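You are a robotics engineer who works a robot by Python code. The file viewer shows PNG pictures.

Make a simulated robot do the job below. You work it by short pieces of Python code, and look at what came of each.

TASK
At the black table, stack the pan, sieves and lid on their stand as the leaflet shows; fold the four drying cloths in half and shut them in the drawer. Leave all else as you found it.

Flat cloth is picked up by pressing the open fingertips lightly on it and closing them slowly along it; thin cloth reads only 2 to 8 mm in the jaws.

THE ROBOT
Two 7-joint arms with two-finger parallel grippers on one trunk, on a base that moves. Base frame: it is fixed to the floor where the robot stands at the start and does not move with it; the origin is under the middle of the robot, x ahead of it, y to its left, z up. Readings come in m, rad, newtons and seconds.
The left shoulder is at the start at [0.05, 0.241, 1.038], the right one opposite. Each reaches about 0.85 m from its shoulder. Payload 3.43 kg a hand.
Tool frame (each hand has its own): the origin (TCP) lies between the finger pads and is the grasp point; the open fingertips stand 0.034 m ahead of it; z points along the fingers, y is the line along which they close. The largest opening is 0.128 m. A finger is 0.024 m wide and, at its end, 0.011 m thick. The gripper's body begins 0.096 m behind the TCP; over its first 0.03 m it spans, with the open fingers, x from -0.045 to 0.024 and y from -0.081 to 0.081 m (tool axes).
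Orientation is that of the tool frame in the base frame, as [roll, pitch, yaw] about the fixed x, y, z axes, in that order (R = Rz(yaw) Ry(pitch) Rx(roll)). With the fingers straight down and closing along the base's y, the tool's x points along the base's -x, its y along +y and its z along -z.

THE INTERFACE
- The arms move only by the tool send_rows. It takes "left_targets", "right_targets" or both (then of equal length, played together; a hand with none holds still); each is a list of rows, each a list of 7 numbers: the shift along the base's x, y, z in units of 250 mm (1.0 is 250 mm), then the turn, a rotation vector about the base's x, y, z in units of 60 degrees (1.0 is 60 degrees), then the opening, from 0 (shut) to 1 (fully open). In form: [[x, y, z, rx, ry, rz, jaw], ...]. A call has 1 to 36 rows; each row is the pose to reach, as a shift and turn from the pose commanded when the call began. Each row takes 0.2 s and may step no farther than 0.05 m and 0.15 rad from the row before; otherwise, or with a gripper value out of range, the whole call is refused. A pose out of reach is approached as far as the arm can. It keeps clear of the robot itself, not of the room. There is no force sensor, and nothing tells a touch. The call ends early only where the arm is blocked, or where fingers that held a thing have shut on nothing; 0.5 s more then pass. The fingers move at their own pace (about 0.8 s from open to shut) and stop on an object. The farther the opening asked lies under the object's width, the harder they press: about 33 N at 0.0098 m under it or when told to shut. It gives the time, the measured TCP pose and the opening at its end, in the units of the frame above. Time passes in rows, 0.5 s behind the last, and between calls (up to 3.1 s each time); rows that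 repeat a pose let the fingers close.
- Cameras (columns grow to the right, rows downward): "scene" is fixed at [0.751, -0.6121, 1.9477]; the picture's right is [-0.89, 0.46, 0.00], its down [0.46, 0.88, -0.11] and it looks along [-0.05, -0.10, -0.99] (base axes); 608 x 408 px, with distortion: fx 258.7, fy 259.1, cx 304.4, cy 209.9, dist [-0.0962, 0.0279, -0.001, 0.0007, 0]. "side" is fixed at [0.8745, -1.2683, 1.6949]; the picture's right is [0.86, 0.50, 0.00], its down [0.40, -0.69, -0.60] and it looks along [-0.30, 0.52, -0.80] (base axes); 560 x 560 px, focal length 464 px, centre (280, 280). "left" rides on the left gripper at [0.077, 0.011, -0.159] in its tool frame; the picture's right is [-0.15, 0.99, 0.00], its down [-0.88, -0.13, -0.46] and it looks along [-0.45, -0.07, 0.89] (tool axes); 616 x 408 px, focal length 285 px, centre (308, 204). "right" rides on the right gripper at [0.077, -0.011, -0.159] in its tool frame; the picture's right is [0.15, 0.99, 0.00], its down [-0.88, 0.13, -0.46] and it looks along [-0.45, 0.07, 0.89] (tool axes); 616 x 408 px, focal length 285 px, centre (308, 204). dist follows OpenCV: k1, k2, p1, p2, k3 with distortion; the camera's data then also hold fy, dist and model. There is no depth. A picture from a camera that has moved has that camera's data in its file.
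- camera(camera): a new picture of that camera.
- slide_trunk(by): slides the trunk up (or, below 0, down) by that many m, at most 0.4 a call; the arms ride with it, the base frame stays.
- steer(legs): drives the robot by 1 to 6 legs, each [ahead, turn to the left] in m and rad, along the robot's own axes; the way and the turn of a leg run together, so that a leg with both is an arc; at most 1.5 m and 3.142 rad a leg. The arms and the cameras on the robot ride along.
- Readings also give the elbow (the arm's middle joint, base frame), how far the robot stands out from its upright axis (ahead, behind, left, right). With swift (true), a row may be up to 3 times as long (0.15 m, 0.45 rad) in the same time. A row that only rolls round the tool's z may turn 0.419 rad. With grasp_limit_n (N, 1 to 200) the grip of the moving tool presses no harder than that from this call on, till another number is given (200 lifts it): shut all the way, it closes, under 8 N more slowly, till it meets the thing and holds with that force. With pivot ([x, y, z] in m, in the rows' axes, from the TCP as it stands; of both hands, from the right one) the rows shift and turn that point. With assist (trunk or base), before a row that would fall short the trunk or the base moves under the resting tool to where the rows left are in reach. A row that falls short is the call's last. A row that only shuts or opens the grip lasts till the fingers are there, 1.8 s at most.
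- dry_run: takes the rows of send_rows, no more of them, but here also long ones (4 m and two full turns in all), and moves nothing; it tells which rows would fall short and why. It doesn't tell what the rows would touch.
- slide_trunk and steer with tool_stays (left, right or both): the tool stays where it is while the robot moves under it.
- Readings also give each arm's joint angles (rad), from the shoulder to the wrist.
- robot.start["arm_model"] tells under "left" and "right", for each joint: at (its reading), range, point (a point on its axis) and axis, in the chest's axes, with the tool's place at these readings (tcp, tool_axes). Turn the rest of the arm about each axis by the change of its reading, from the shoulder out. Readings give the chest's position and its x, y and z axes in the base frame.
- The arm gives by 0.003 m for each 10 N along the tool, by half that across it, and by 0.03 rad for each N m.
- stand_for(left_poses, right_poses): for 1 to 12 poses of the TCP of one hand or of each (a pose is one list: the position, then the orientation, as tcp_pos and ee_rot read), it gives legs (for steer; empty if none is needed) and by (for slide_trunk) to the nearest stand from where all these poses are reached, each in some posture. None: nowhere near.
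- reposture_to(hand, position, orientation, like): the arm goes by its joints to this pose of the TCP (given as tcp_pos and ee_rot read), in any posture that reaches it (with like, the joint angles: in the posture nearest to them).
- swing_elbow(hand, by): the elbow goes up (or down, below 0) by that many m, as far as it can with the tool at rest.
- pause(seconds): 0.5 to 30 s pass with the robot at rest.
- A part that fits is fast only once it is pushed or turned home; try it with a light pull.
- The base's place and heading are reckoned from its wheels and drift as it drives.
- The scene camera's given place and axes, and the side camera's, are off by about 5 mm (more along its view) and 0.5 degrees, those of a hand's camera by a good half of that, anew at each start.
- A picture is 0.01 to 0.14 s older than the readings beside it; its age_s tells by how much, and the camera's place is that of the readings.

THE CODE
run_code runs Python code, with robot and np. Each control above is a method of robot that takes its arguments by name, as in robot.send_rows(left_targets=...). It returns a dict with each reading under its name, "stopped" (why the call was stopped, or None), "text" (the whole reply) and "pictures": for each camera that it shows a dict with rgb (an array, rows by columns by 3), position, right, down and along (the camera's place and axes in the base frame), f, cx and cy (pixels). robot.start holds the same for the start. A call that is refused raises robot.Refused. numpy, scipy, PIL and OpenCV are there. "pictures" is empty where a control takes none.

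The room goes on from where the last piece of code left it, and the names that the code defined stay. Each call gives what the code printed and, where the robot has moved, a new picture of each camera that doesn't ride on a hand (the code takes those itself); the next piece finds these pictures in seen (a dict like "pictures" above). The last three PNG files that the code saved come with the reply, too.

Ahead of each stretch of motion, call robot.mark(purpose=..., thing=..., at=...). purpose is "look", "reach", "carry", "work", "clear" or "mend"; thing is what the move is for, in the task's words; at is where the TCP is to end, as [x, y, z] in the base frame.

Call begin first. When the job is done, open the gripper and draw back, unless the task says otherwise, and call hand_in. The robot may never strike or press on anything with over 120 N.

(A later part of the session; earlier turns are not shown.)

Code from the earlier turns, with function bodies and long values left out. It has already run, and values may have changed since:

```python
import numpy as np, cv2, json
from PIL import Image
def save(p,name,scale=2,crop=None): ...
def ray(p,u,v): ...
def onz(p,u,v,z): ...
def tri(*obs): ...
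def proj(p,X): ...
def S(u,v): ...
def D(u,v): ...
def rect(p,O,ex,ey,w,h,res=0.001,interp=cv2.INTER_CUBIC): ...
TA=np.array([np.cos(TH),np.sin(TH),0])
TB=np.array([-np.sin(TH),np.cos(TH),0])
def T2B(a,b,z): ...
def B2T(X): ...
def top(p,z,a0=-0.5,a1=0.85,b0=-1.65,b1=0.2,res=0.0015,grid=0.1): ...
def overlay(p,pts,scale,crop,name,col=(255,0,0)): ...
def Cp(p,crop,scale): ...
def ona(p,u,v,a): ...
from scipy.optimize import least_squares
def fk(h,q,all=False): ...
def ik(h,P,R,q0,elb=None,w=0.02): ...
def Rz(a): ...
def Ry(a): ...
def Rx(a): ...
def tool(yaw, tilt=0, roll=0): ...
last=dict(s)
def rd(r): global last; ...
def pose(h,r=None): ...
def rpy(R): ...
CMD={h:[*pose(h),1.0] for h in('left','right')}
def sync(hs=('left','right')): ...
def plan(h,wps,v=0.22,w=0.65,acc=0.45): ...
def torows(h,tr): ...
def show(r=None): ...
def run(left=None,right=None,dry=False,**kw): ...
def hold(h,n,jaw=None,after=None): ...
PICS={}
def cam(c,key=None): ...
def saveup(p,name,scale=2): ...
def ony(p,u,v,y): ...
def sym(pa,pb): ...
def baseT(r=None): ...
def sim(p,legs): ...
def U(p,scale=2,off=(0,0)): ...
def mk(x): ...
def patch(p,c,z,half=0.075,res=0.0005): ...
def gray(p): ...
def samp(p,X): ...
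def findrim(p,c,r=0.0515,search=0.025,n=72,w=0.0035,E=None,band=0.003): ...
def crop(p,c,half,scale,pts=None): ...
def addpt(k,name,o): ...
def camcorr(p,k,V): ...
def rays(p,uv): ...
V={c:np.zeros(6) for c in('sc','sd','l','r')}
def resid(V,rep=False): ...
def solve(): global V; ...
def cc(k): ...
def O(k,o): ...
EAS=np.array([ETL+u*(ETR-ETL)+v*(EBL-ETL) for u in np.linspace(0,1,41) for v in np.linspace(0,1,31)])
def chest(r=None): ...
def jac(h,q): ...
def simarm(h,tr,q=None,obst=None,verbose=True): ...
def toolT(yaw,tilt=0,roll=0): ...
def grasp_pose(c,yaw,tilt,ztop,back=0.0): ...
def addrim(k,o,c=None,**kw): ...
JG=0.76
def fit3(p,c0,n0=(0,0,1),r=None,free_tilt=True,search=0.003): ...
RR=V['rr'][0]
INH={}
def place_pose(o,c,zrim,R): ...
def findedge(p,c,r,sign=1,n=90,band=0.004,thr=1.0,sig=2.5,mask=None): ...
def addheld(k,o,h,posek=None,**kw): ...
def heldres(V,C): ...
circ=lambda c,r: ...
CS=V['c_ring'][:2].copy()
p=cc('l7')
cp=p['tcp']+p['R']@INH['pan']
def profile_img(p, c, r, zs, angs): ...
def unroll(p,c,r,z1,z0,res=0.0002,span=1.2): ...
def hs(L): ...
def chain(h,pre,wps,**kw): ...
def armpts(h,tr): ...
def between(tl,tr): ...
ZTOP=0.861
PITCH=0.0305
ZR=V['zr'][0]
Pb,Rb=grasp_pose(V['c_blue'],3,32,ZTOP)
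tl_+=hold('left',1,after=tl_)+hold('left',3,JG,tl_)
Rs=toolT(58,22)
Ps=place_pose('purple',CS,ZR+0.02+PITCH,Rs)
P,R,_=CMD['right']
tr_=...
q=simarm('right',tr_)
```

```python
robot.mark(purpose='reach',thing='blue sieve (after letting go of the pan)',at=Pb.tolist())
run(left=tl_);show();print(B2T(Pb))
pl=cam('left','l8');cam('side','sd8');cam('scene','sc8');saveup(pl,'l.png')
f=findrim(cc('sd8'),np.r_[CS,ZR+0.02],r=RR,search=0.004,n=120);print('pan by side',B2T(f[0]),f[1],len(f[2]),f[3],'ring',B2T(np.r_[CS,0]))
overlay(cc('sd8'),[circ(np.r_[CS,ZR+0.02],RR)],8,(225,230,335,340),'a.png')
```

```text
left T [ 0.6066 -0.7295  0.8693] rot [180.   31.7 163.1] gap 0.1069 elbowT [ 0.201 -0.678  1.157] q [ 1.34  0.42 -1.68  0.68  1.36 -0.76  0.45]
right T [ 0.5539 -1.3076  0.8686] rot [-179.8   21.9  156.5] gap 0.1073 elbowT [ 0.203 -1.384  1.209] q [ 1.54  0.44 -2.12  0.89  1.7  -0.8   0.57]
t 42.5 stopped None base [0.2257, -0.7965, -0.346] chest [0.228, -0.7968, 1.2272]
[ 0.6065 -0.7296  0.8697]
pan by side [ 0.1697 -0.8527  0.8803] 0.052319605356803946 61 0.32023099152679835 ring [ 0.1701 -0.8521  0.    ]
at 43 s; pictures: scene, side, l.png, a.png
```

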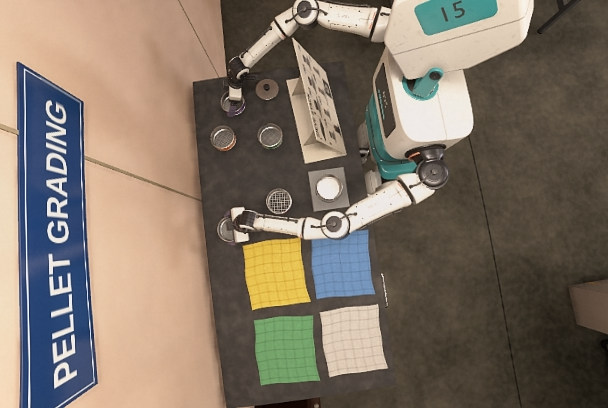

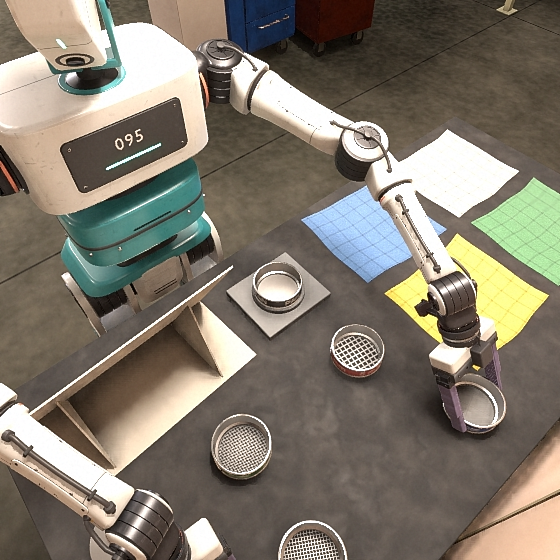

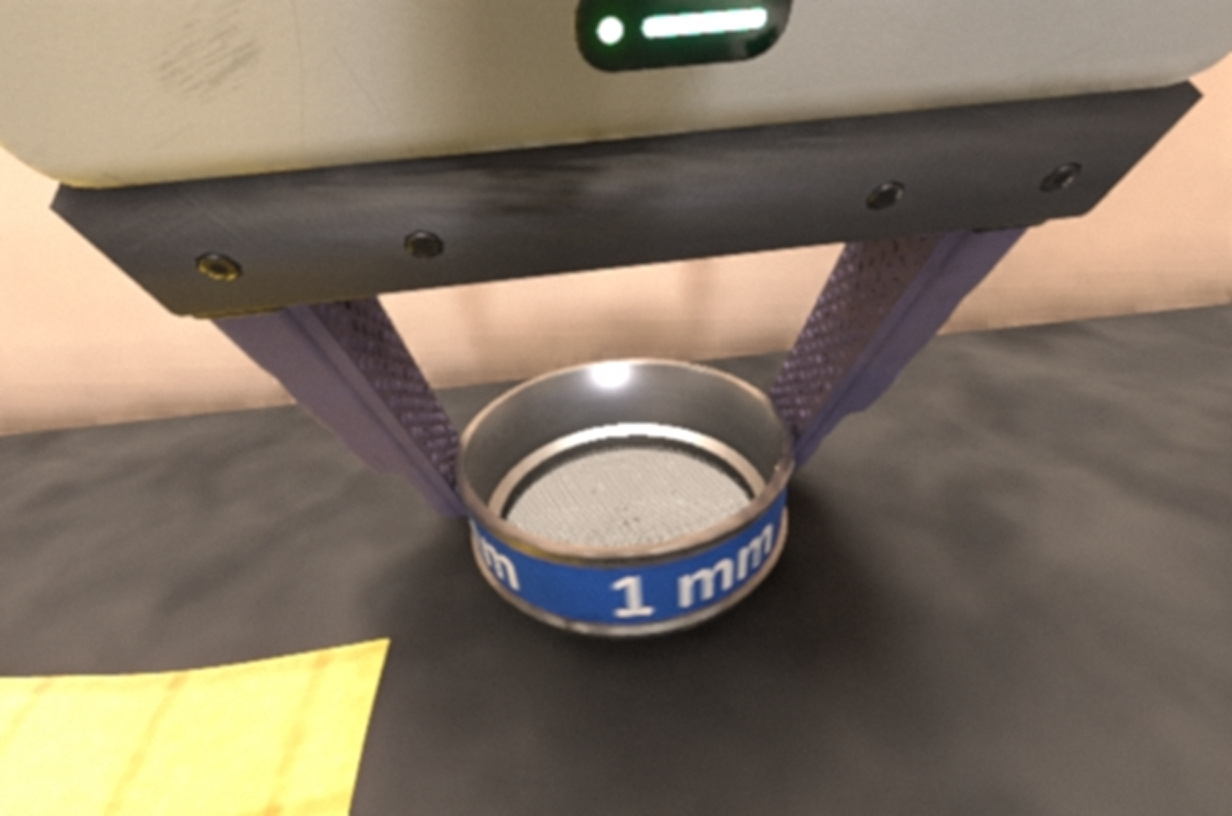

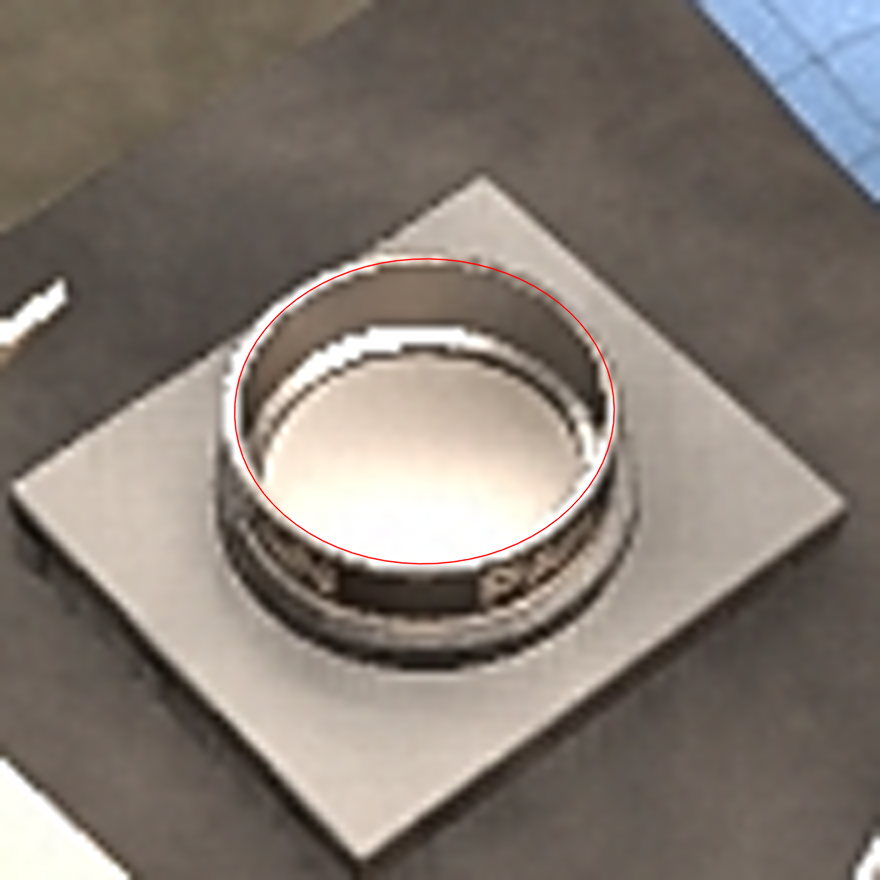

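```python
names=['upper','fore','wrist','body','cam','f+','f-']
def clear(h,tr,sieve=None):
    A_=armpts(h,tr);oh='left' if h=='right' else 'right';B_=armpts(oh,[tuple(CMD[oh])])[0];c,M=chest()
    De=[];Do=[];Dc=[]
    for (X,r),(P,R,_) in zip(A_,tr):
        De.append((np.linalg.norm(X[:,None]-EAS[None],axis=2).min(1)-r).reshape(7,6).min(1))
        Do.append((np.linalg.norm(X[:,None]-B_[0][None],axis=2)-r[:,None]-B_[1][None]).min())
        Xl=(X-c)@M;q=np.maximum(np.abs(Xl-[0,0,-0.06])-[0.155,0.16,0.2],0);Dc.append((np.linalg.norm(q,axis=1)-r)[6:].min())
    De=np.array(De);ds=min(np.linalg.norm(circ(P-[0,0,dz],0.054)[::6,None]-EAS[None],axis=2).min() for P,R,_ in tr for dz in(0.008,0.045))
    print(' easel',{n:(round(float(v),3),int(i)) for n,v,i in zip(names,De.min(0),De.argmin(0))},'part %.3f other arm %.3f chest %.3f'%(ds,min(Do),min(Dc)))
P,R,_=CMD['right']
for yaw in(45,52,60):
    Rs=toolT(yaw,22);Ps=place_pose('purple',CS,ZR+0.02+PITCH,Rs)
    tr_=plan('right',[(P+[0,0,0.06]-0.015*TA,R),(T2B(0.46,-1.16,1.04),toolT(14,22)),(T2B(0.34,-0.92,1.08),toolT(38,22)),(Ps+[0,0,0.125]+0.02*TA,Rs),(Ps+[0,0,0.05],Rs,None,0.12),(Ps,Rs)])
    print(yaw);simarm('right',tr_);clear('right',tr_)
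```

```text
45
right 24 rows; arm clr 0.051 hand clr 0.023 err 0.0000 q [ 1.95 -0.37 -2.08  1.79  1.34 -0.8   1.52] elbowT [ 0.183 -1.139  1.323] lim margin 0.03
 easel {'upper': (0.086, 0), 'fore': (0.052, 0), 'wrist': (0.067, 23), 'body': (0.023, 22), 'cam': (0.081, 23), 'f+': (0.109, 11), 'f-': (0.042, 21)} part 0.071 other arm 0.017 chest 0.035
52
right 24 rows; arm clr 0.051 hand clr 0.026 err 0.0000 q [ 1.92 -0.33 -2.07  1.8   1.33 -0.78  1.37] elbowT [ 0.191 -1.152  1.316] lim margin 0.08
 easel {'upper': (0.086, 0), 'fore': (0.052, 0), 'wrist': (0.062, 23), 'body': (0.026, 21), 'cam': (0.067, 23), 'f+': (0.111, 11), 'f-': (0.045, 20)} part 0.071 other arm 0.025 chest 0.039
60
right 24 rows; arm clr 0.051 hand clr 0.031 err 0.0000 q [ 1.88 -0.28 -2.06  1.81  1.33 -0.76  1.18] elbowT [ 0.199 -1.166  1.307] lim margin 0.13
 easel {'upper': (0.086, 0), 'fore': (0.052, 0), 'wrist': (0.057, 23), 'body': (0.031, 21), 'cam': (0.051, 23), 'f+': (0.112, 11), 'f-': (0.051, 20)} part 0.071 other arm 0.034 chest 0.034
at 43 s; pictures: none, as the robot has not moved
```

```python
Rs=toolT(62,22);Ps=place_pose('purple',CS,ZR+0.02+PITCH,Rs)
sync(['right']);P,R,_=CMD['right']
tr_=plan('right',[(P+[0,0,0.06]-0.015*TA,R),(T2B(0.46,-1.16,1.04),toolT(14,22)),(T2B(0.34,-0.925,1.08),toolT(40,22)),(Ps+[0,0,0.125]+0.02*TA-0.003*TB,Rs),(Ps+[0,0,0.045],Rs,None,0.12)])
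clear('right',tr_)
robot.mark(purpose='carry',thing='purple sieve',at=Ps.tolist())
run(right=tr_);show()
pr=cam('right','r9');cam('side','sd9');saveup(pr,'r.png')
ph=pr;overlay(cc('sd9'),[circ(ph['tcp']+ph['R']@V['h_purple'],RR),circ(np.r_[CS,ZR+0.02],RR)],8,(225,215,335,325),'a.png')
```

```text
easel {'upper': (0.086, 0), 'fore': (0.053, 0), 'wrist': (0.065, 21), 'body': (0.032, 21), 'cam': (0.069, 21), 'f+': (0.108, 11), 'f-': (0.053, 19)} part 0.067 other arm 0.039 chest 0.033
left T [ 0.6065 -0.7297  0.8693] rot [-179.9   31.7  163.1] gap 0.1069 elbowT [ 0.201 -0.678  1.158] q [ 1.34  0.42 -1.68  0.68  1.36 -0.76  0.45]
right T [ 0.1706 -0.8509  0.965 ] rot [ 179.8   22.3 -137.6] gap 0.1073 elbowT [ 0.198 -1.184  1.33 ] q [ 1.94 -0.21 -1.96  1.84  1.45 -0.81  1.06]
t 47.3 stopped None base [0.2257, -0.7965, -0.346] chest [0.228, -0.7969, 1.2276]
at 47 s; pictures: scene, side, r.png, a.png
```

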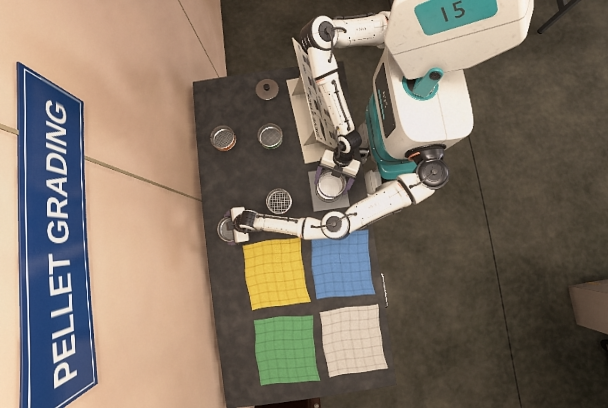

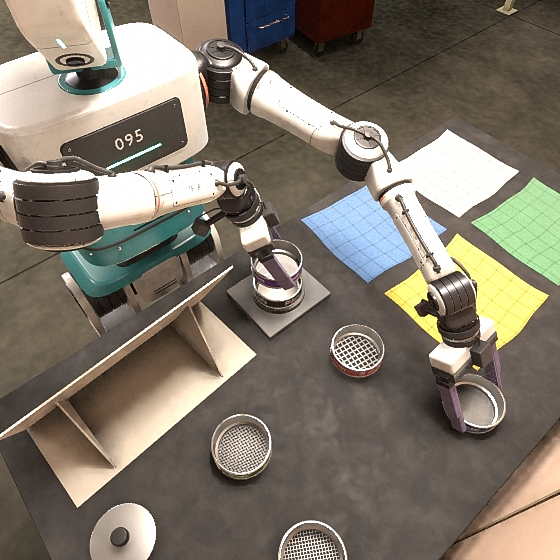

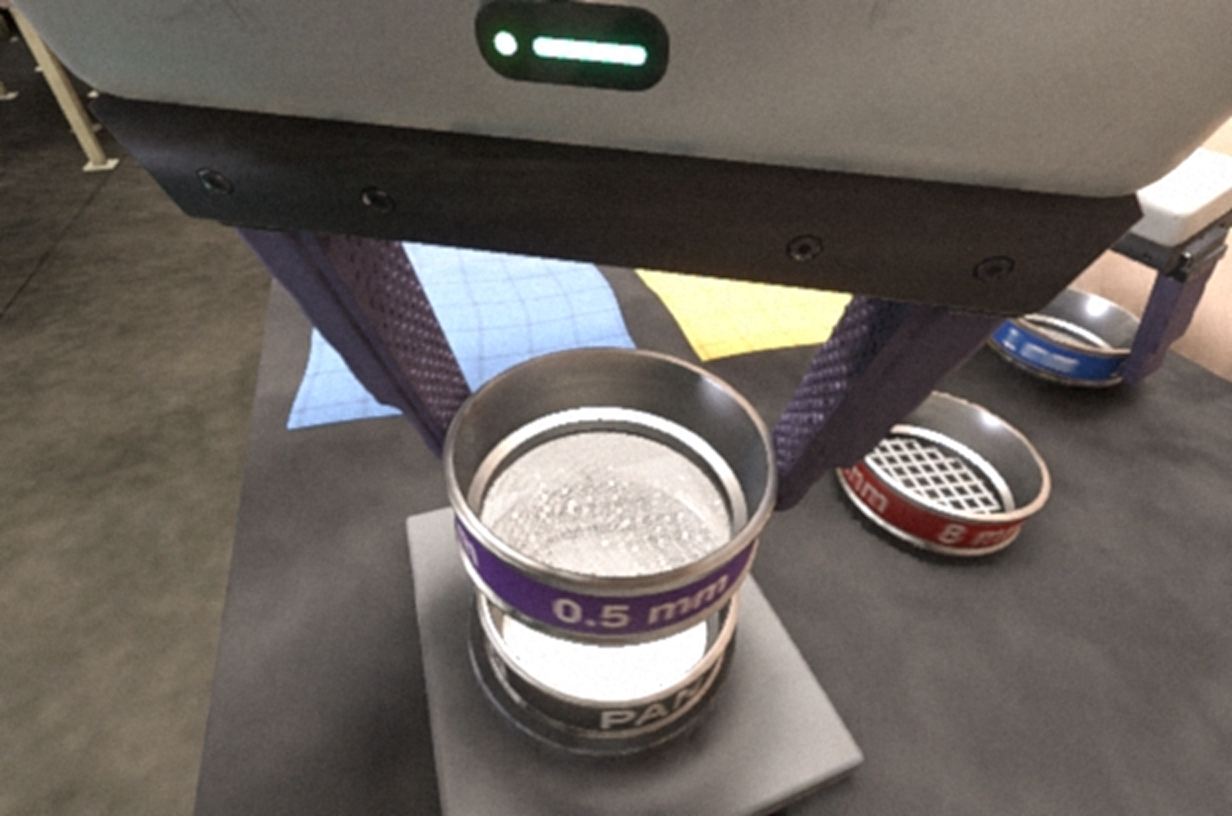

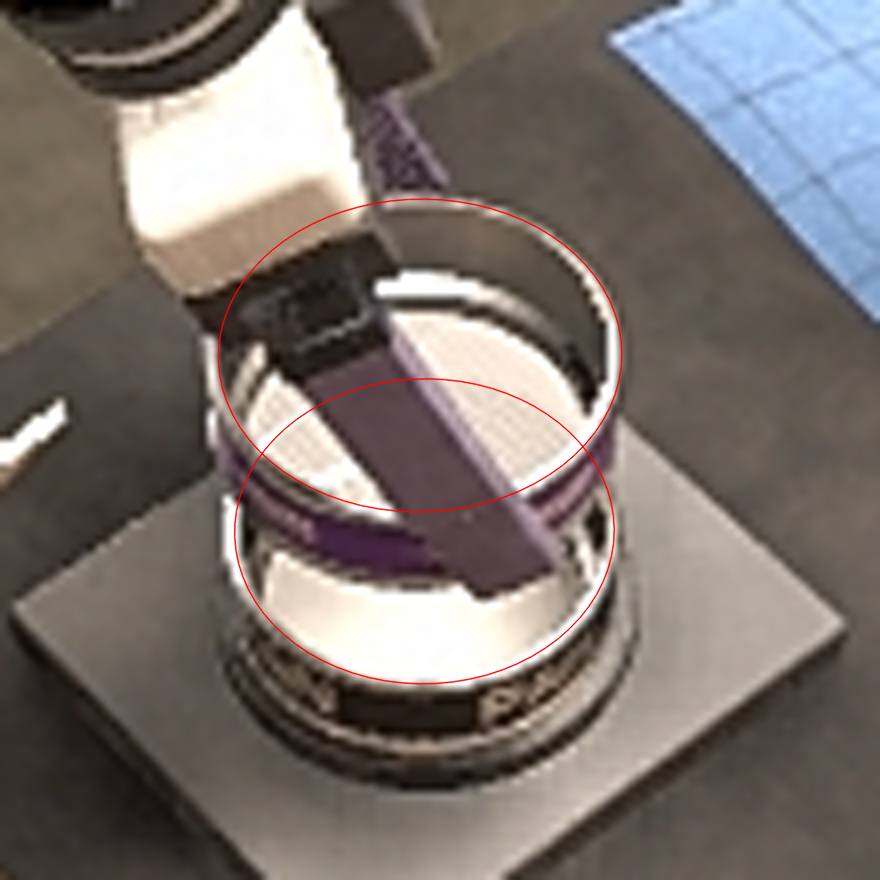

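```python
def rel(o,h,kh,ks,ctarget):
    out=[]
    for k in(kh,ks):
        p=cc(k);ph=PICS[kh];ch=ph['tcp']+ph['R']@INH[o]
        def fixed(c0):
            f=findrim(p,c0,r=RR,search=0.003,n=144)
            if f is None: return np.full(3,np.nan),0,0
            d=rays(p,f[2]);X=p['position']+d*((c0[2]-p['position'][2])/d[:,2])[:,None]
            x=least_squares(lambda x:(np.linalg.norm(X[:,:2]-x,axis=1)-RR)*1000,c0[:2],loss='cauchy',f_scale=0.4,x_scale=.001)
            return np.r_[x.x,c0[2]],len(X),f[1]
        a,na,ra=fixed(ch);b,nb,rb=fixed(np.array(ctarget))
        print(k,'held',B2T(a),na,round(ra,4),'(model',B2T(ch),') below',B2T(b),nb,round(rb,4),'held-below mm',np.round((B2T(a)-B2T(b))[:2]*1000,1));out.append(a-b)
    p=cc(kh);c,n,m,e=fit3(p,p['tcp']+p['R']@INH[o]);print('held 3d in tool',p['R'].T@(c-p['tcp']),'model',INH[o],'normal',n)
    return out
d=rel('purple','right','r9','sd9',np.r_[CS,ZR+0.02])
```

```text
r9 held [ 0.1699 -0.8505  0.9562] 80 0.0518 (model [ 0.1695 -0.8521  0.9562] ) below [ 0.1725 -0.8505  0.8803] 28 0.0521 held-below mm [-2.7 -0. ]
sd9 held [ 0.1685 -0.8536  0.9562] 75 0.0522 (model [ 0.1695 -0.8521  0.9562] ) below [ 0.1698 -0.8528  0.8803] 52 0.0523 held-below mm [-1.3 -0.8]
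held 3d in tool [0.003  0.0006 0.0096] model [0.0047 0.0003 0.0075] normal [-0.0041 -0.0138  0.9999]
at 47 s; pictures: none, as the robot has not moved
```

```python
sync(['right']);P,R,_=CMD['right']
Rs=toolT(62,21.7);Ps=P+0.0017*TA+0.0005*TB;Ps[2]=0.918
tr_=plan('right',[(Ps+[0,0,0.022],Rs,None,0.07),(Ps,Rs,None,0.025)],acc=0.25)
robot.mark(purpose='carry',thing='purple sieve',at=Ps.tolist())
run(right=tr_);show();print('dev mm',(B2T(pose('right')[0])-B2T(Ps))*1000,len(tr_))
pr=cam('right','r10');cam('side','sd10');saveup(pr,'r.png')
p=cc('r10');c,n,m,e=fit3(p,p['tcp']+p['R']@INH['purple']);print('in tool',p['R'].T@(c-p['tcp']),n,m,e,B2T(c))
Image.fromarray(unroll(p,c,0.0535,0.92,0.835)).save('a.png')
```

```text
left T [ 0.6063 -0.7301  0.8693] rot [180.   31.7 163.1] gap 0.1069 elbowT [ 0.201 -0.678  1.157] q [ 1.34  0.42 -1.68  0.68  1.36 -0.76  0.45]
right T [ 0.1729 -0.8502  0.9228] rot [ 179.9   21.9 -137.6] gap 0.1073 elbowT [ 0.208 -1.178  1.29 ] q [ 1.81 -0.23 -2.01  1.8   1.32 -0.83  1.09]
t 49.2 stopped None base [0.2257, -0.7965, -0.346] chest [0.2275, -0.797, 1.2269]
dev mm [0.5951 0.2089 4.8   ] 8
in tool [0.0031 0.001  0.0095] [-0.0065  0.0071  1.    ] 79 0.33364697832118423 [ 0.1723 -0.8491  0.9128]
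at 49 s; pictures: scene, side, r.png, a.png
```

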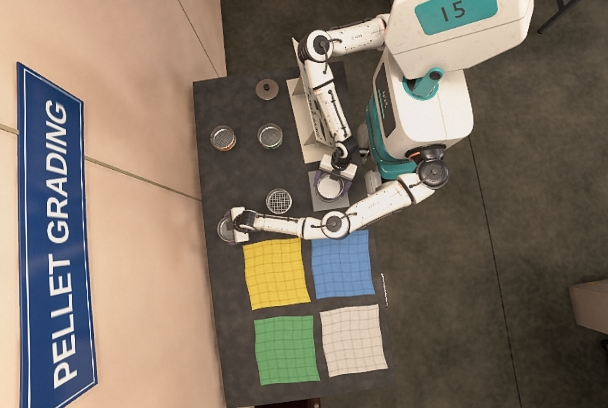

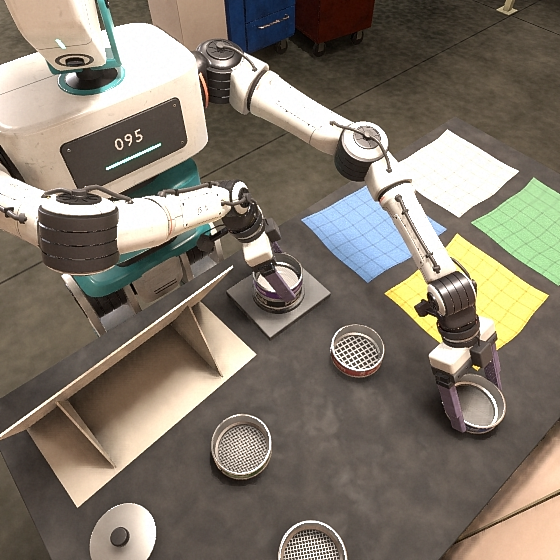

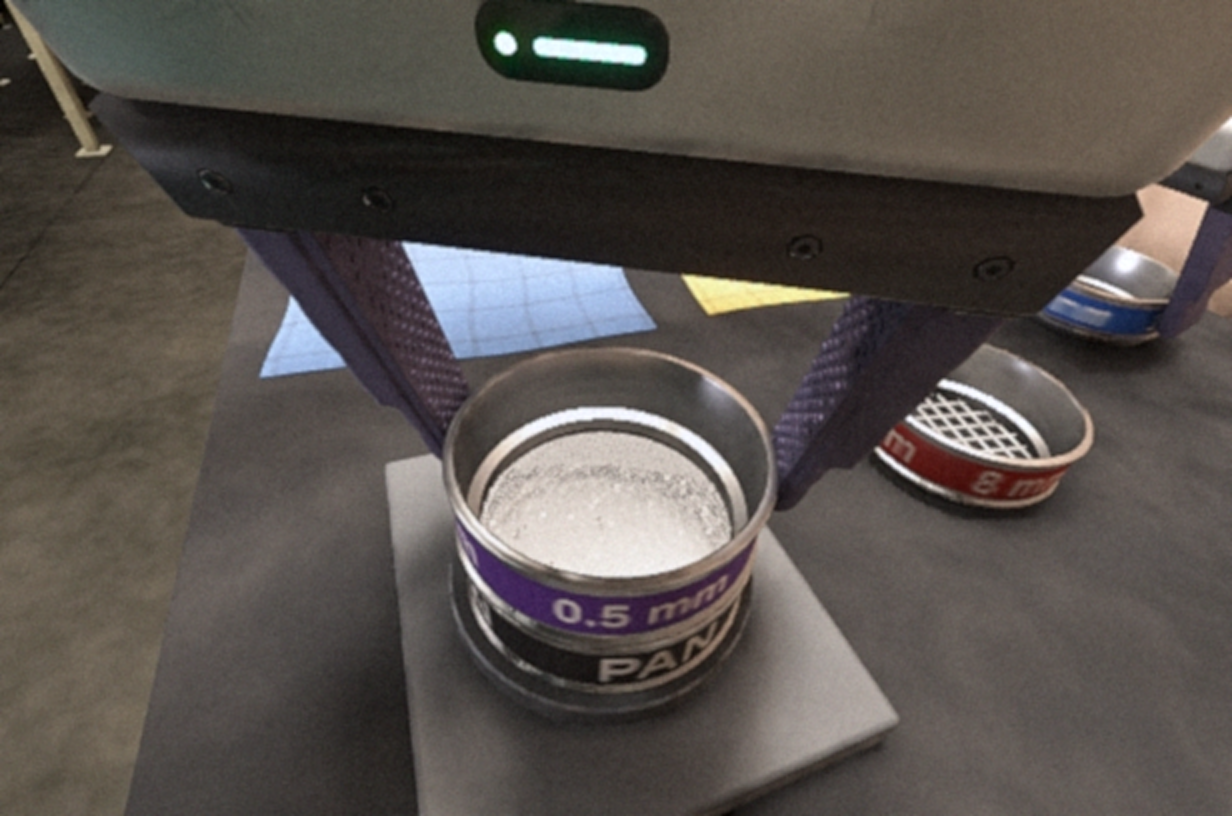

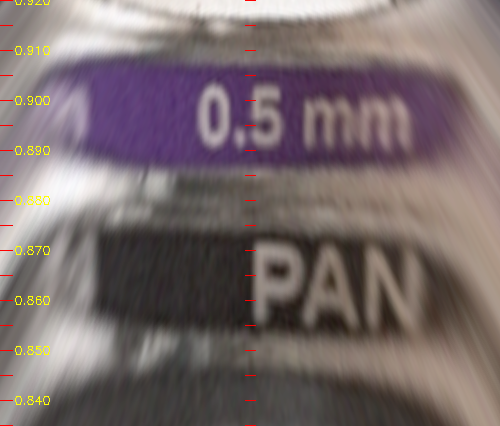

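```python
PITCH=0.033;Z1=ZR+0.021   # rim height of the pan on the stand
p=cc('l8');f=findrim(p,np.r_[V['c_blue'],ZR],r=RR,search=0.003,n=120);print(B2T(f[0]),f[1],B2T(np.r_[V['c_blue'],0]))
fw=np.cross(p['R'][:,1],[0,0,1]);c=np.r_[V['c_blue'],ZR];INH['blue']=p['R'].T@(c-p['tcp']);INH['blue'][1]=0;print(INH['blue'],p['R'].T@(f[0]-p['tcp']))
P,R,_=CMD['right'];P=P+[0,0,0.0035]
Pg,Rg=grasp_pose(V['c_green'],20,0,ZTOP)
tr_=[(P,R,1.0)]*3
tr_=chain('right',tr_,[(P+[0,0,0.06],R,1,0.15),(P+[0,0,0.135]+0.025*TA-0.003*TB,toolT(60,18)),(T2B(0.35,-0.94,1.07),toolT(40,8)),(Pg+[0,0,0.10]+0.005*TA,Rg),(Pg,Rg,1,0.12)])
tr_+=hold('right',1,after=tr_)+hold('right',3,JG,tr_)
simarm('right',tr_);clear('right',tr_)
sync(['left']);P,R,_=CMD['left'];Rs=toolT(-92,31.7);Ps=place_pose('blue',CS,Z1+2*PITCH,Rs);print(B2T(Ps))
tl_=chain('left',hold('left',11),[(P+[0,0,0.05]-0.015*TA,R),(T2B(0.45,-0.75,1.0),toolT(-35,31.7)),(Ps+[0,0,0.075]+0.05*TA+0.01*TB,toolT(-85,31.7)),(Ps+[0,0,0.042],Rs,None,0.12)])
q=simarm('left',tl_);simarm('left',chain('left',tl_,[(Ps,Rs)])[len(tl_):],q);between(tl_,tr_)
run(left=tl_,right=tr_,dry=True)
```

```text
[ 0.6138 -0.7294  0.8603] 0.05199687854063345 [ 0.6132 -0.7292  0.    ]
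[-0.0009  0.      0.0111] [-0.0014 -0.0003  0.0114]
right 27 rows; arm clr 0.060 hand clr 0.034 err 0.0000 q [ 1.62  0.25 -2.08  1.25  1.79 -1.12  0.59] elbowT [ 0.22  -1.328  1.232] lim margin 0.49
 easel {'upper': (0.095, 24), 'fore': (0.061, 22), 'wrist': (0.056, 0), 'body': (0.034, 4), 'cam': (0.047, 0), 'f+': (0.104, 13), 'f-': (0.053, 5)} part 0.070 other arm 0.029 chest 0.035
[ 0.1703 -0.8455  0.9563]
left 30 rows; arm clr 0.241 hand clr 0.121 err 0.0000 q [ 1.52  1.39 -1.63  2.37  1.84 -1.06 -0.73] elbowT [-0.008 -0.483  1.222] lim margin 0.14
left 4 rows; arm clr 0.227 hand clr 0.124 err 0.0000 q [ 1.43  1.37 -1.7   2.34  1.74 -0.96 -0.76] elbowT [-0.002 -0.485  1.213] lim margin 0.17
arm-arm min 0.029 at row 7 of 30
30 rows; every row is in reach
at 49 s; pictures: scene, side
```

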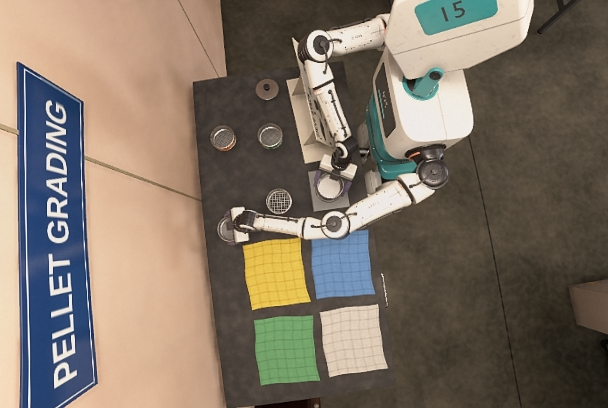

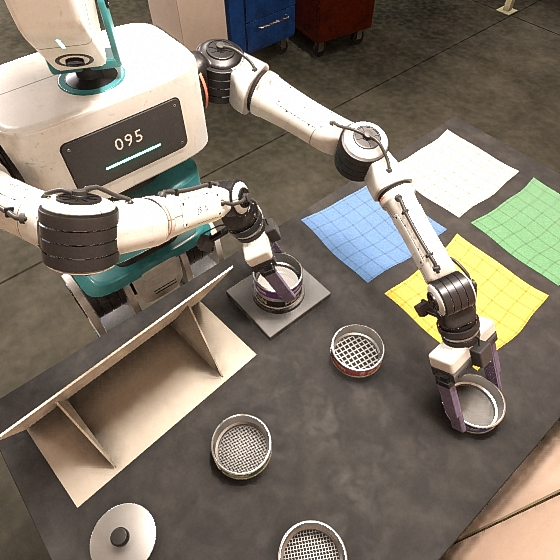

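```python
P,R,_=CMD['right'];P=P+[0,0,0.0035]
tr_=chain('right',[(P,R,1.0)]*3,[(P+[0,0,0.06],R,1,0.15),(P+[0,0,0.125]+0.025*TA-0.005*TB,toolT(60,22)),(T2B(0.35,-0.945,1.07),toolT(40,12)),(Pg+[0,0,0.10]+0.005*TA,Rg),(Pg,Rg,1,0.12)])
tr_+=hold('right',1,after=tr_)+hold('right',3,JG,tr_)
clear('right',tr_);between(tl_,tr_)
robot.mark(purpose='carry',thing='blue sieve (right hand on to the green sieve)',at=Ps.tolist())
run(left=tl_,right=tr_);show()
pl=cam('left','l11');pr=cam('right','r11');cam('side','sd11');saveup(pl,'l.png');saveup(pr,'r.png',1.5)
d=rel('blue','left','l11','sd11',np.r_[CS,Z1+PITCH])
ph=pl;overlay(cc('sd11'),[circ(ph['tcp']+ph['R']@INH['blue'],RR),circ(np.r_[CS,Z1+PITCH],RR)],8,(225,215,335,325),'a.png')
```

```text
easel {'upper': (0.096, 21), 'fore': (0.061, 22), 'wrist': (0.056, 0), 'body': (0.033, 4), 'cam': (0.047, 0), 'f+': (0.1, 12), 'f-': (0.053, 5)} part 0.067 other arm 0.040 chest 0.035
arm-arm min 0.040 at row 6 of 30
left T [ 0.1713 -0.845   0.9982] rot [-179.8   31.9   68.6] gap 0.1069 elbowT [-0.007 -0.483  1.223] q [ 1.53  1.39 -1.65  2.37  1.85 -1.06 -0.73]
right T [ 0.3983 -1.121   0.8684] rot [-180.    -0.1 -179.6] gap 0.1068 elbowT [ 0.221 -1.329  1.229] q [ 1.61  0.26 -2.06  1.25  1.77 -1.13  0.58]
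t 55.7 stopped None base [0.2257, -0.7965, -0.346] chest [0.2281, -0.7969, 1.2275]
l11 held [ 0.1711 -0.8535  0.9893] 64 0.0523 (model [ 0.1711 -0.8516  0.9893] ) below [ 0.171  -0.8512  0.9143] 38 0.0527 held-below mm [ 0.2 -2.3]
sd11 held [ 0.1697 -0.8522  0.9893] 85 0.0521 (model [ 0.1711 -0.8516  0.9893] ) below [ 0.1706 -0.8528  0.9143] 57 0.0519 held-below mm [-1.   0.5]
held 3d in tool [-0.0021 -0.      0.0116] model [-0.0009  0.      0.0111] normal [-0.0029  0.0042  1.    ]
at 56 s; pictures: scene, side, l.png, r.png, a.png
```

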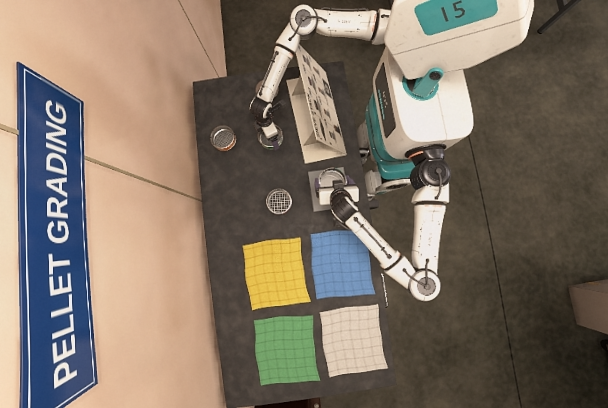

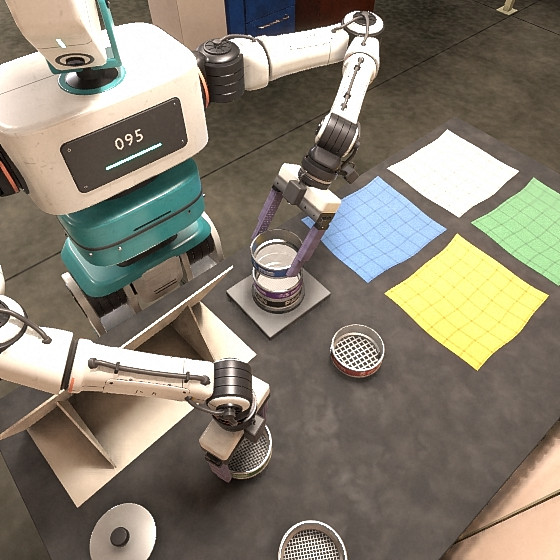

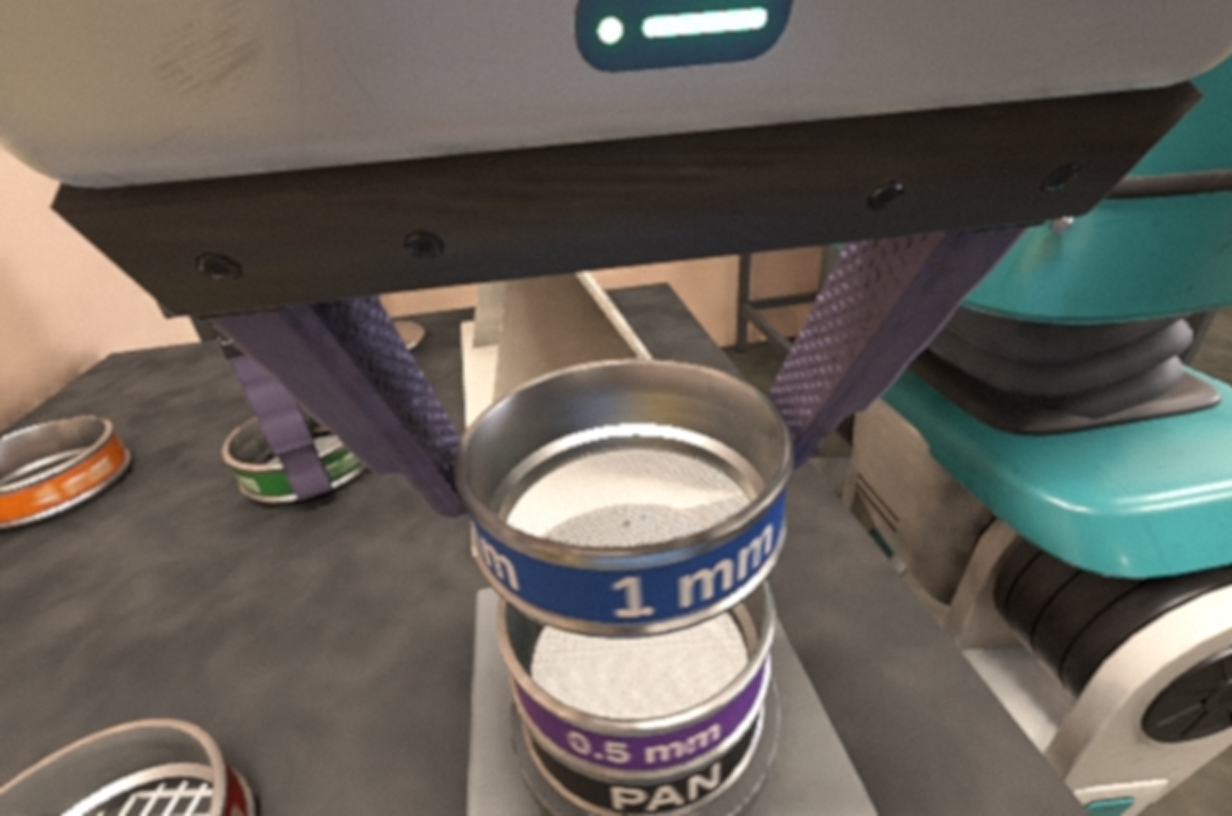

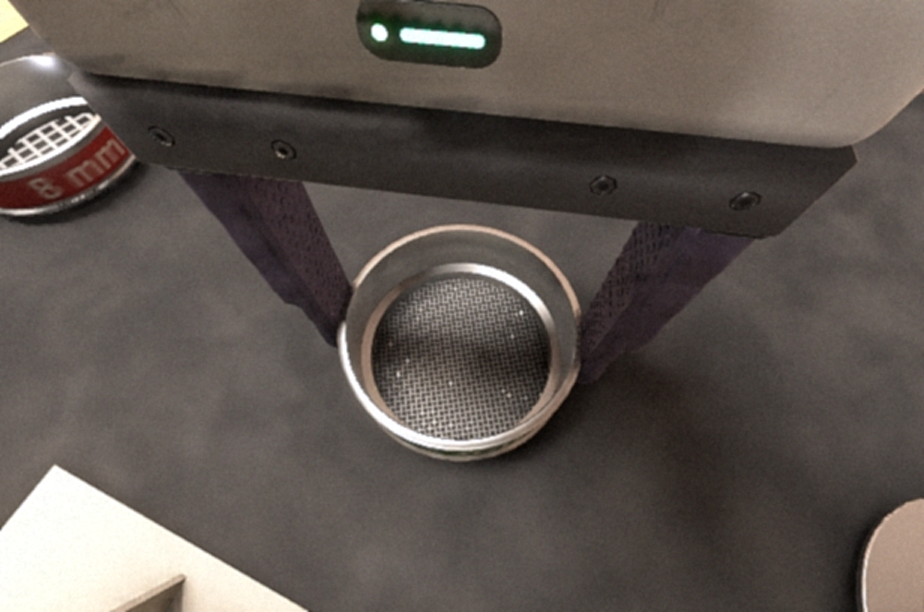

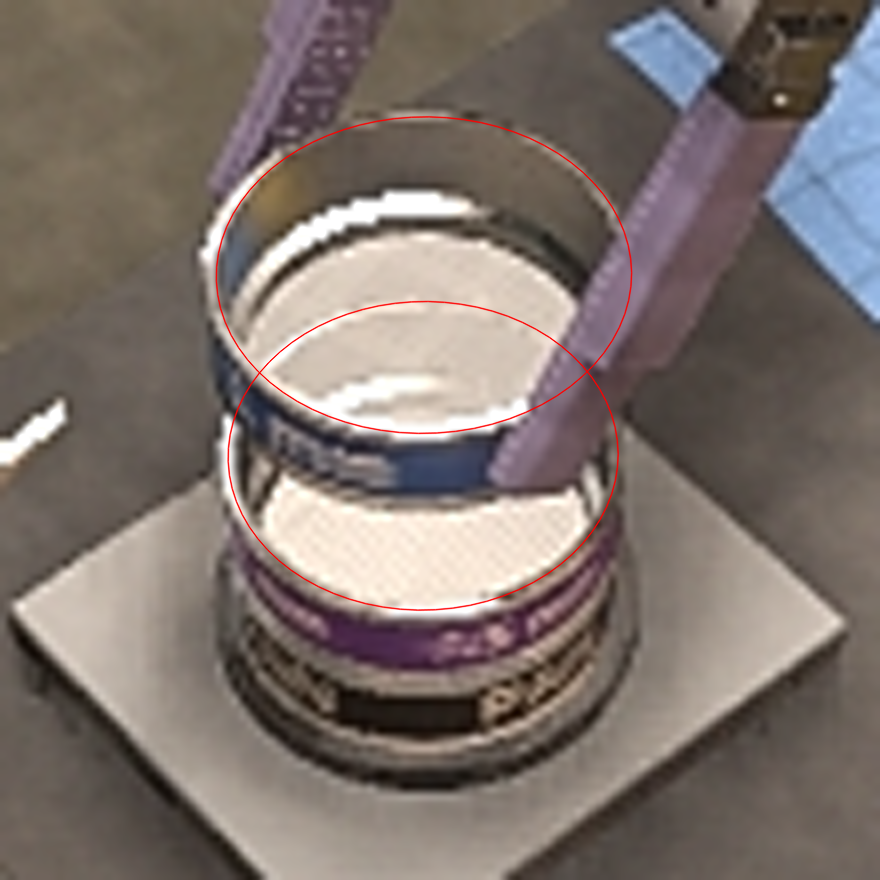

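```python
def lower(h,o,dab,zt,Rs=None):
    sync([h]);P,R,_=CMD[h];Rs=R if Rs is None else Rs;Ps=P+dab[0]*TA+dab[1]*TB;Ps[2]=zt
    t=plan(h,[(Ps+[0,0,0.02],Rs,None,0.07),(Ps,Rs,None,0.025)],acc=0.25)
    robot.mark(purpose='carry',thing=o,at=Ps.tolist())
    run(**{h:t});show();print('dev mm',(B2T(pose(h)[0])-B2T(Ps))*1000,len(t))
lower('left','blue sieve',(0.0,0.0005),0.9548)
pl=cam('left','l12');cam('side','sd12');saveup(pl,'l.png')
p=cc('l12');c,n,m,e=fit3(p,p['tcp']+p['R']@INH['blue']);print('in tool',p['R'].T@(c-p['tcp']),n,m,e,B2T(c))
Image.fromarray(unroll(p,c,0.0535,0.955,0.835)).save('a.png')
```

```text
left T [ 0.1704 -0.8447  0.9548] rot [-179.9   31.9   68.6] gap 0.1069 elbowT [-0.002 -0.485  1.213] q [ 1.42  1.37 -1.71  2.34  1.74 -0.96 -0.77]
right T [ 0.3983 -1.121   0.8684] rot [-180.    -0.1 -179.6] gap 0.1068 elbowT [ 0.221 -1.329  1.229] q [ 1.61  0.26 -2.06  1.25  1.77 -1.13  0.58]
t 57.9 stopped None base [0.2257, -0.7965, -0.346] chest [0.2281, -0.7969, 1.2274]
dev mm [-0.9547 -0.2023  0.    ] 7
in tool [-0.0016 -0.0004  0.0127] [0.0126 0.0222 0.9997] 59 0.30499997932696415 [ 0.1697 -0.8527  0.9449]
at 58 s; pictures: scene, side, l.png, a.png
```

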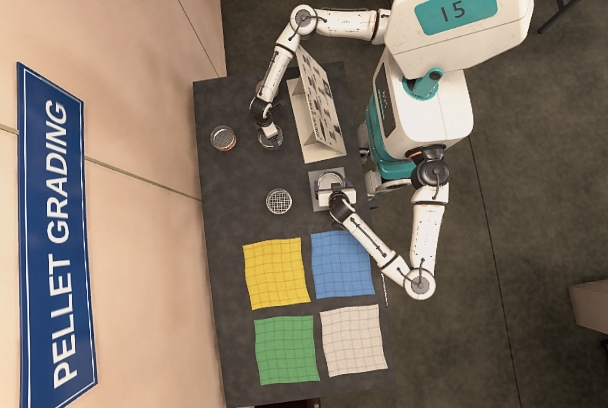

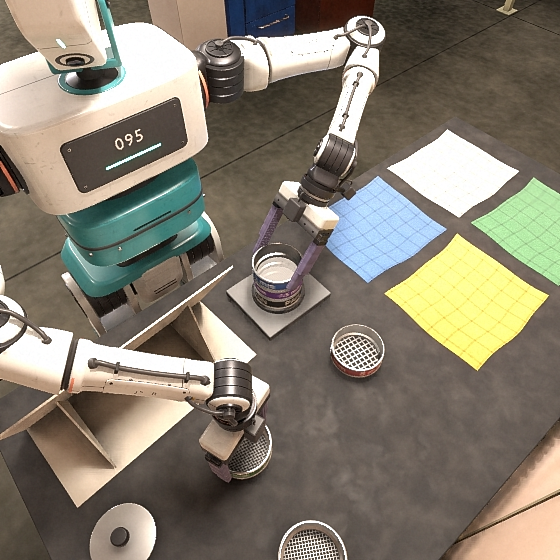

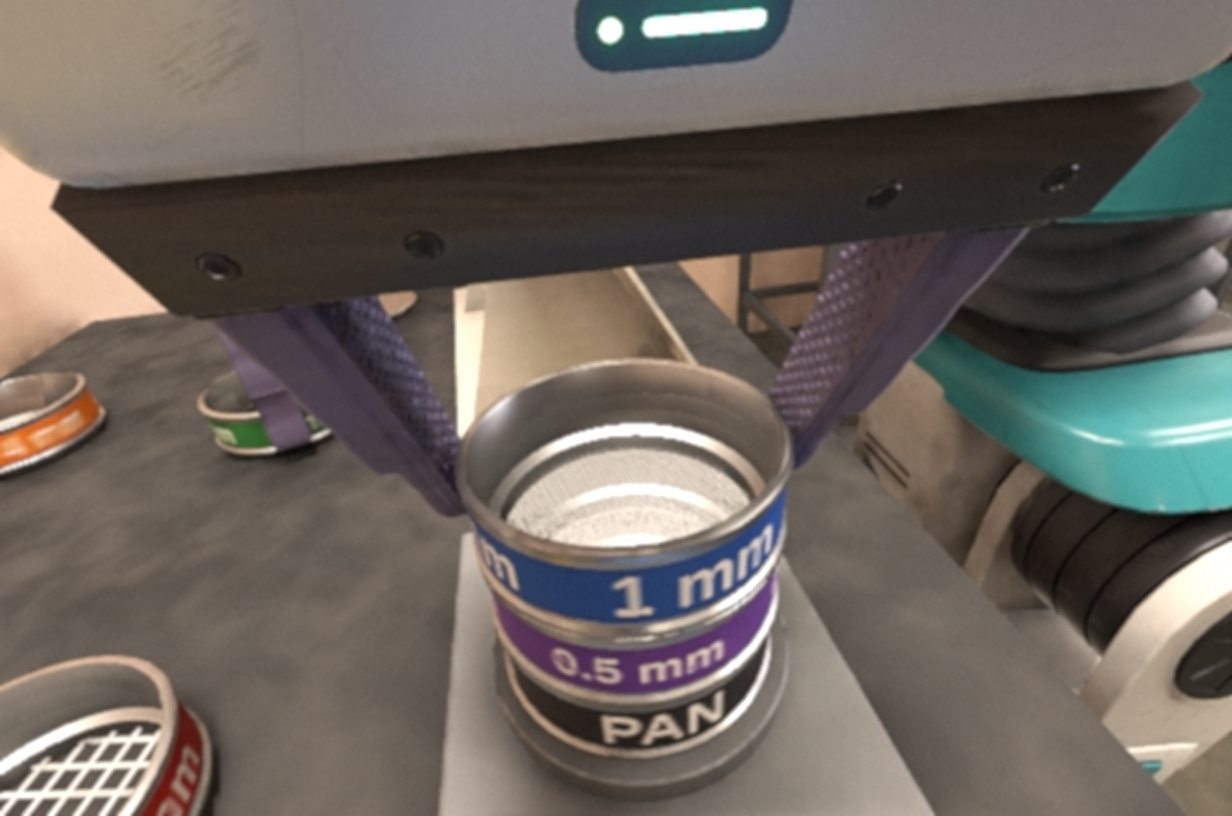

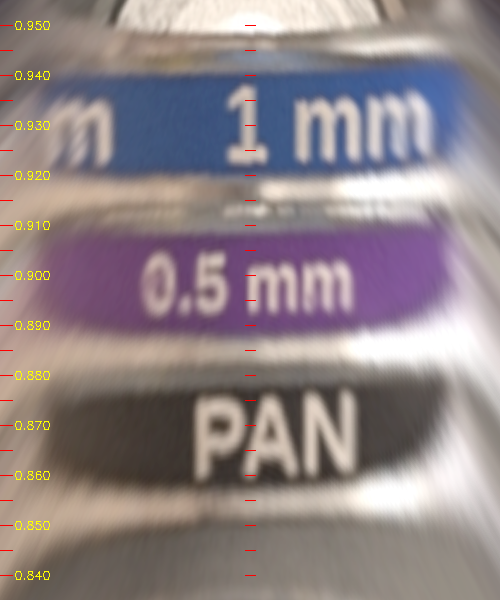

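```python
PITCH=0.032;Z1=ZR+0.0205
p=cc('r11');f=findrim(p,np.r_[V['c_green'],ZR],r=RR,search=0.003,n=120);print(B2T(f[0]),f[1],B2T(np.r_[V['c_green'],0]))
INH['green']=p['R'].T@(f[0]-p['tcp']);print(INH['green'])
P,R,_=CMD['left'];P=P-[0,0,0.002]
tl_=chain('left',[(P,R,JG)]*2+[(P,R,1.0)]*2,[(P-0.06*R[:,2]+[0,0,0.008],R,1,0.15),(T2B(0.27,-0.66,1.04),toolT(-50,12))])
simarm('left',tl_)
sync(['right']);P,R,_=CMD['right'];Rs=toolT(62,0);Ps=place_pose('green',CS+0.0008*TA[:2],Z1+3*PITCH,Rs);print(B2T(Ps))
tr_=chain('right',hold('right',6),[(P+[0,0,0.09]+0.003*TA,R),(T2B(0.38,-0.99,1.05),toolT(35,0)),(Ps+[0,0,0.08]+0.06*TA-0.005*TB,toolT(57,0)),(Ps+[0,0,0.042],Rs,None,0.12)])
q=simarm('right',tr_);simarm('right',chain('right',tr_,[(Ps,Rs)])[len(tr_):],q);between(tl_,tr_);clear('right',chain('right',tr_,[(Ps,Rs)]))
run(left=tl_,right=tr_,dry=True)
```

```text
[ 0.3977 -1.121   0.8603] 0.051859628481532624 [ 0.3979 -1.1212  0.    ]
[0.0006 0.0003 0.0081]
left 16 rows; arm clr 0.227 hand clr 0.125 err 0.0000 q [ 1.66  1.45 -1.52  2.01  1.7  -1.49 -0.3 ] elbowT [-0.023 -0.479  1.233] lim margin 0.51
[ 0.1714 -0.8517  0.9849]
right 22 rows; arm clr 0.059 hand clr 0.070 err 0.0000 q [ 1.92 -0.34 -1.75  1.42  1.95 -1.34  0.6 ] elbowT [ 0.186 -1.146  1.323] lim margin 0.06
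right 4 rows; arm clr 0.126 hand clr 0.073 err 0.0000 q [ 1.86 -0.36 -1.82  1.43  1.9  -1.27  0.62] elbowT [ 0.19  -1.14   1.303] lim margin 0.04
arm-arm min 0.042 at row 17 of 22
 easel {'upper': (0.092, 1), 'fore': (0.059, 2), 'wrist': (0.095, 25), 'body': (0.073, 25), 'cam': (0.07, 7), 'f+': (0.114, 13), 'f-': (0.086, 25)} part 0.072 other arm -0.032 chest 0.067
22 rows; right hand would fall short: row 19, 20, 21, 22 (row 19: the arm would meet the robot's body; short by 0.024 m and 0.035 rad; no clear posture reaches the last pose from here; it does with the tool turned by [0.192, 0.175, 0.0] rad about the base axes; with assist the robot looks for a place from which the rows are in reach)
at 58 s; pictures: scene, side
```

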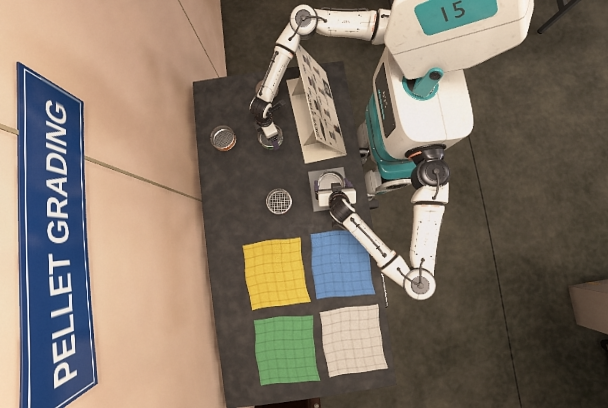

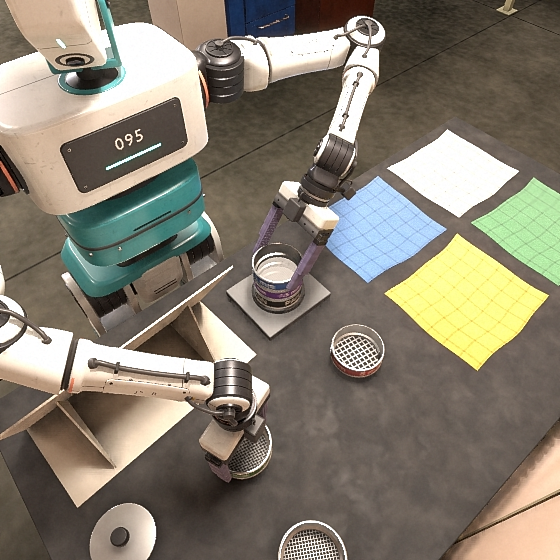

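```python
robot.mark(purpose='clear',thing='blue sieve',at=tl_[-1][0].tolist())
run(left=tl_);show()
tr_=tr_[6:]
run(right=chain('right',tr_,[(Ps,Rs)]),dry=True)
cam('side','sd13');f=findrim(cc('sd13'),np.r_[CS,Z1+2*PITCH],r=RR,search=0.004,n=120);print('blue by side',B2T(f[0]),f[1],len(f[2]),f[3])
overlay(cc('sd13'),[circ(np.r_[CS,Z1+2*PITCH],RR)],8,(225,215,335,325),'a.png')
```

```text
left T [ 0.2688 -0.6599  1.0403] rot [179.8  11.9 110.2] gap 0.1278 elbowT [-0.024 -0.48   1.231] q [ 1.58  1.45 -1.43  2.01  1.69 -1.5  -0.3 ]
right T [ 0.3983 -1.121   0.8684] rot [-180.    -0.1 -179.5] gap 0.1068 elbowT [ 0.221 -1.329  1.229] q [ 1.61  0.26 -2.06  1.24  1.77 -1.13  0.58]
t 61.6 stopped None base [0.2257, -0.7965, -0.346] chest [0.228, -0.7969, 1.2274]
20 rows; right hand would fall short: row 13, 14, 15, 16, 17, 18, 19, 20 (row 13: the arm would meet the robot's body; short by 0.024 m and 0.035 rad; no clear posture reaches the last pose from here; it does with the tool turned by [0.192, 0.175, 0.0] rad about the base axes; with assist the robot looks for a place from which the rows are in reach)
blue by side [ 0.1695 -0.8517  0.9448] 0.052299103183421 107 0.35967066412537707
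at 62 s; pictures: scene, side, a.png
```

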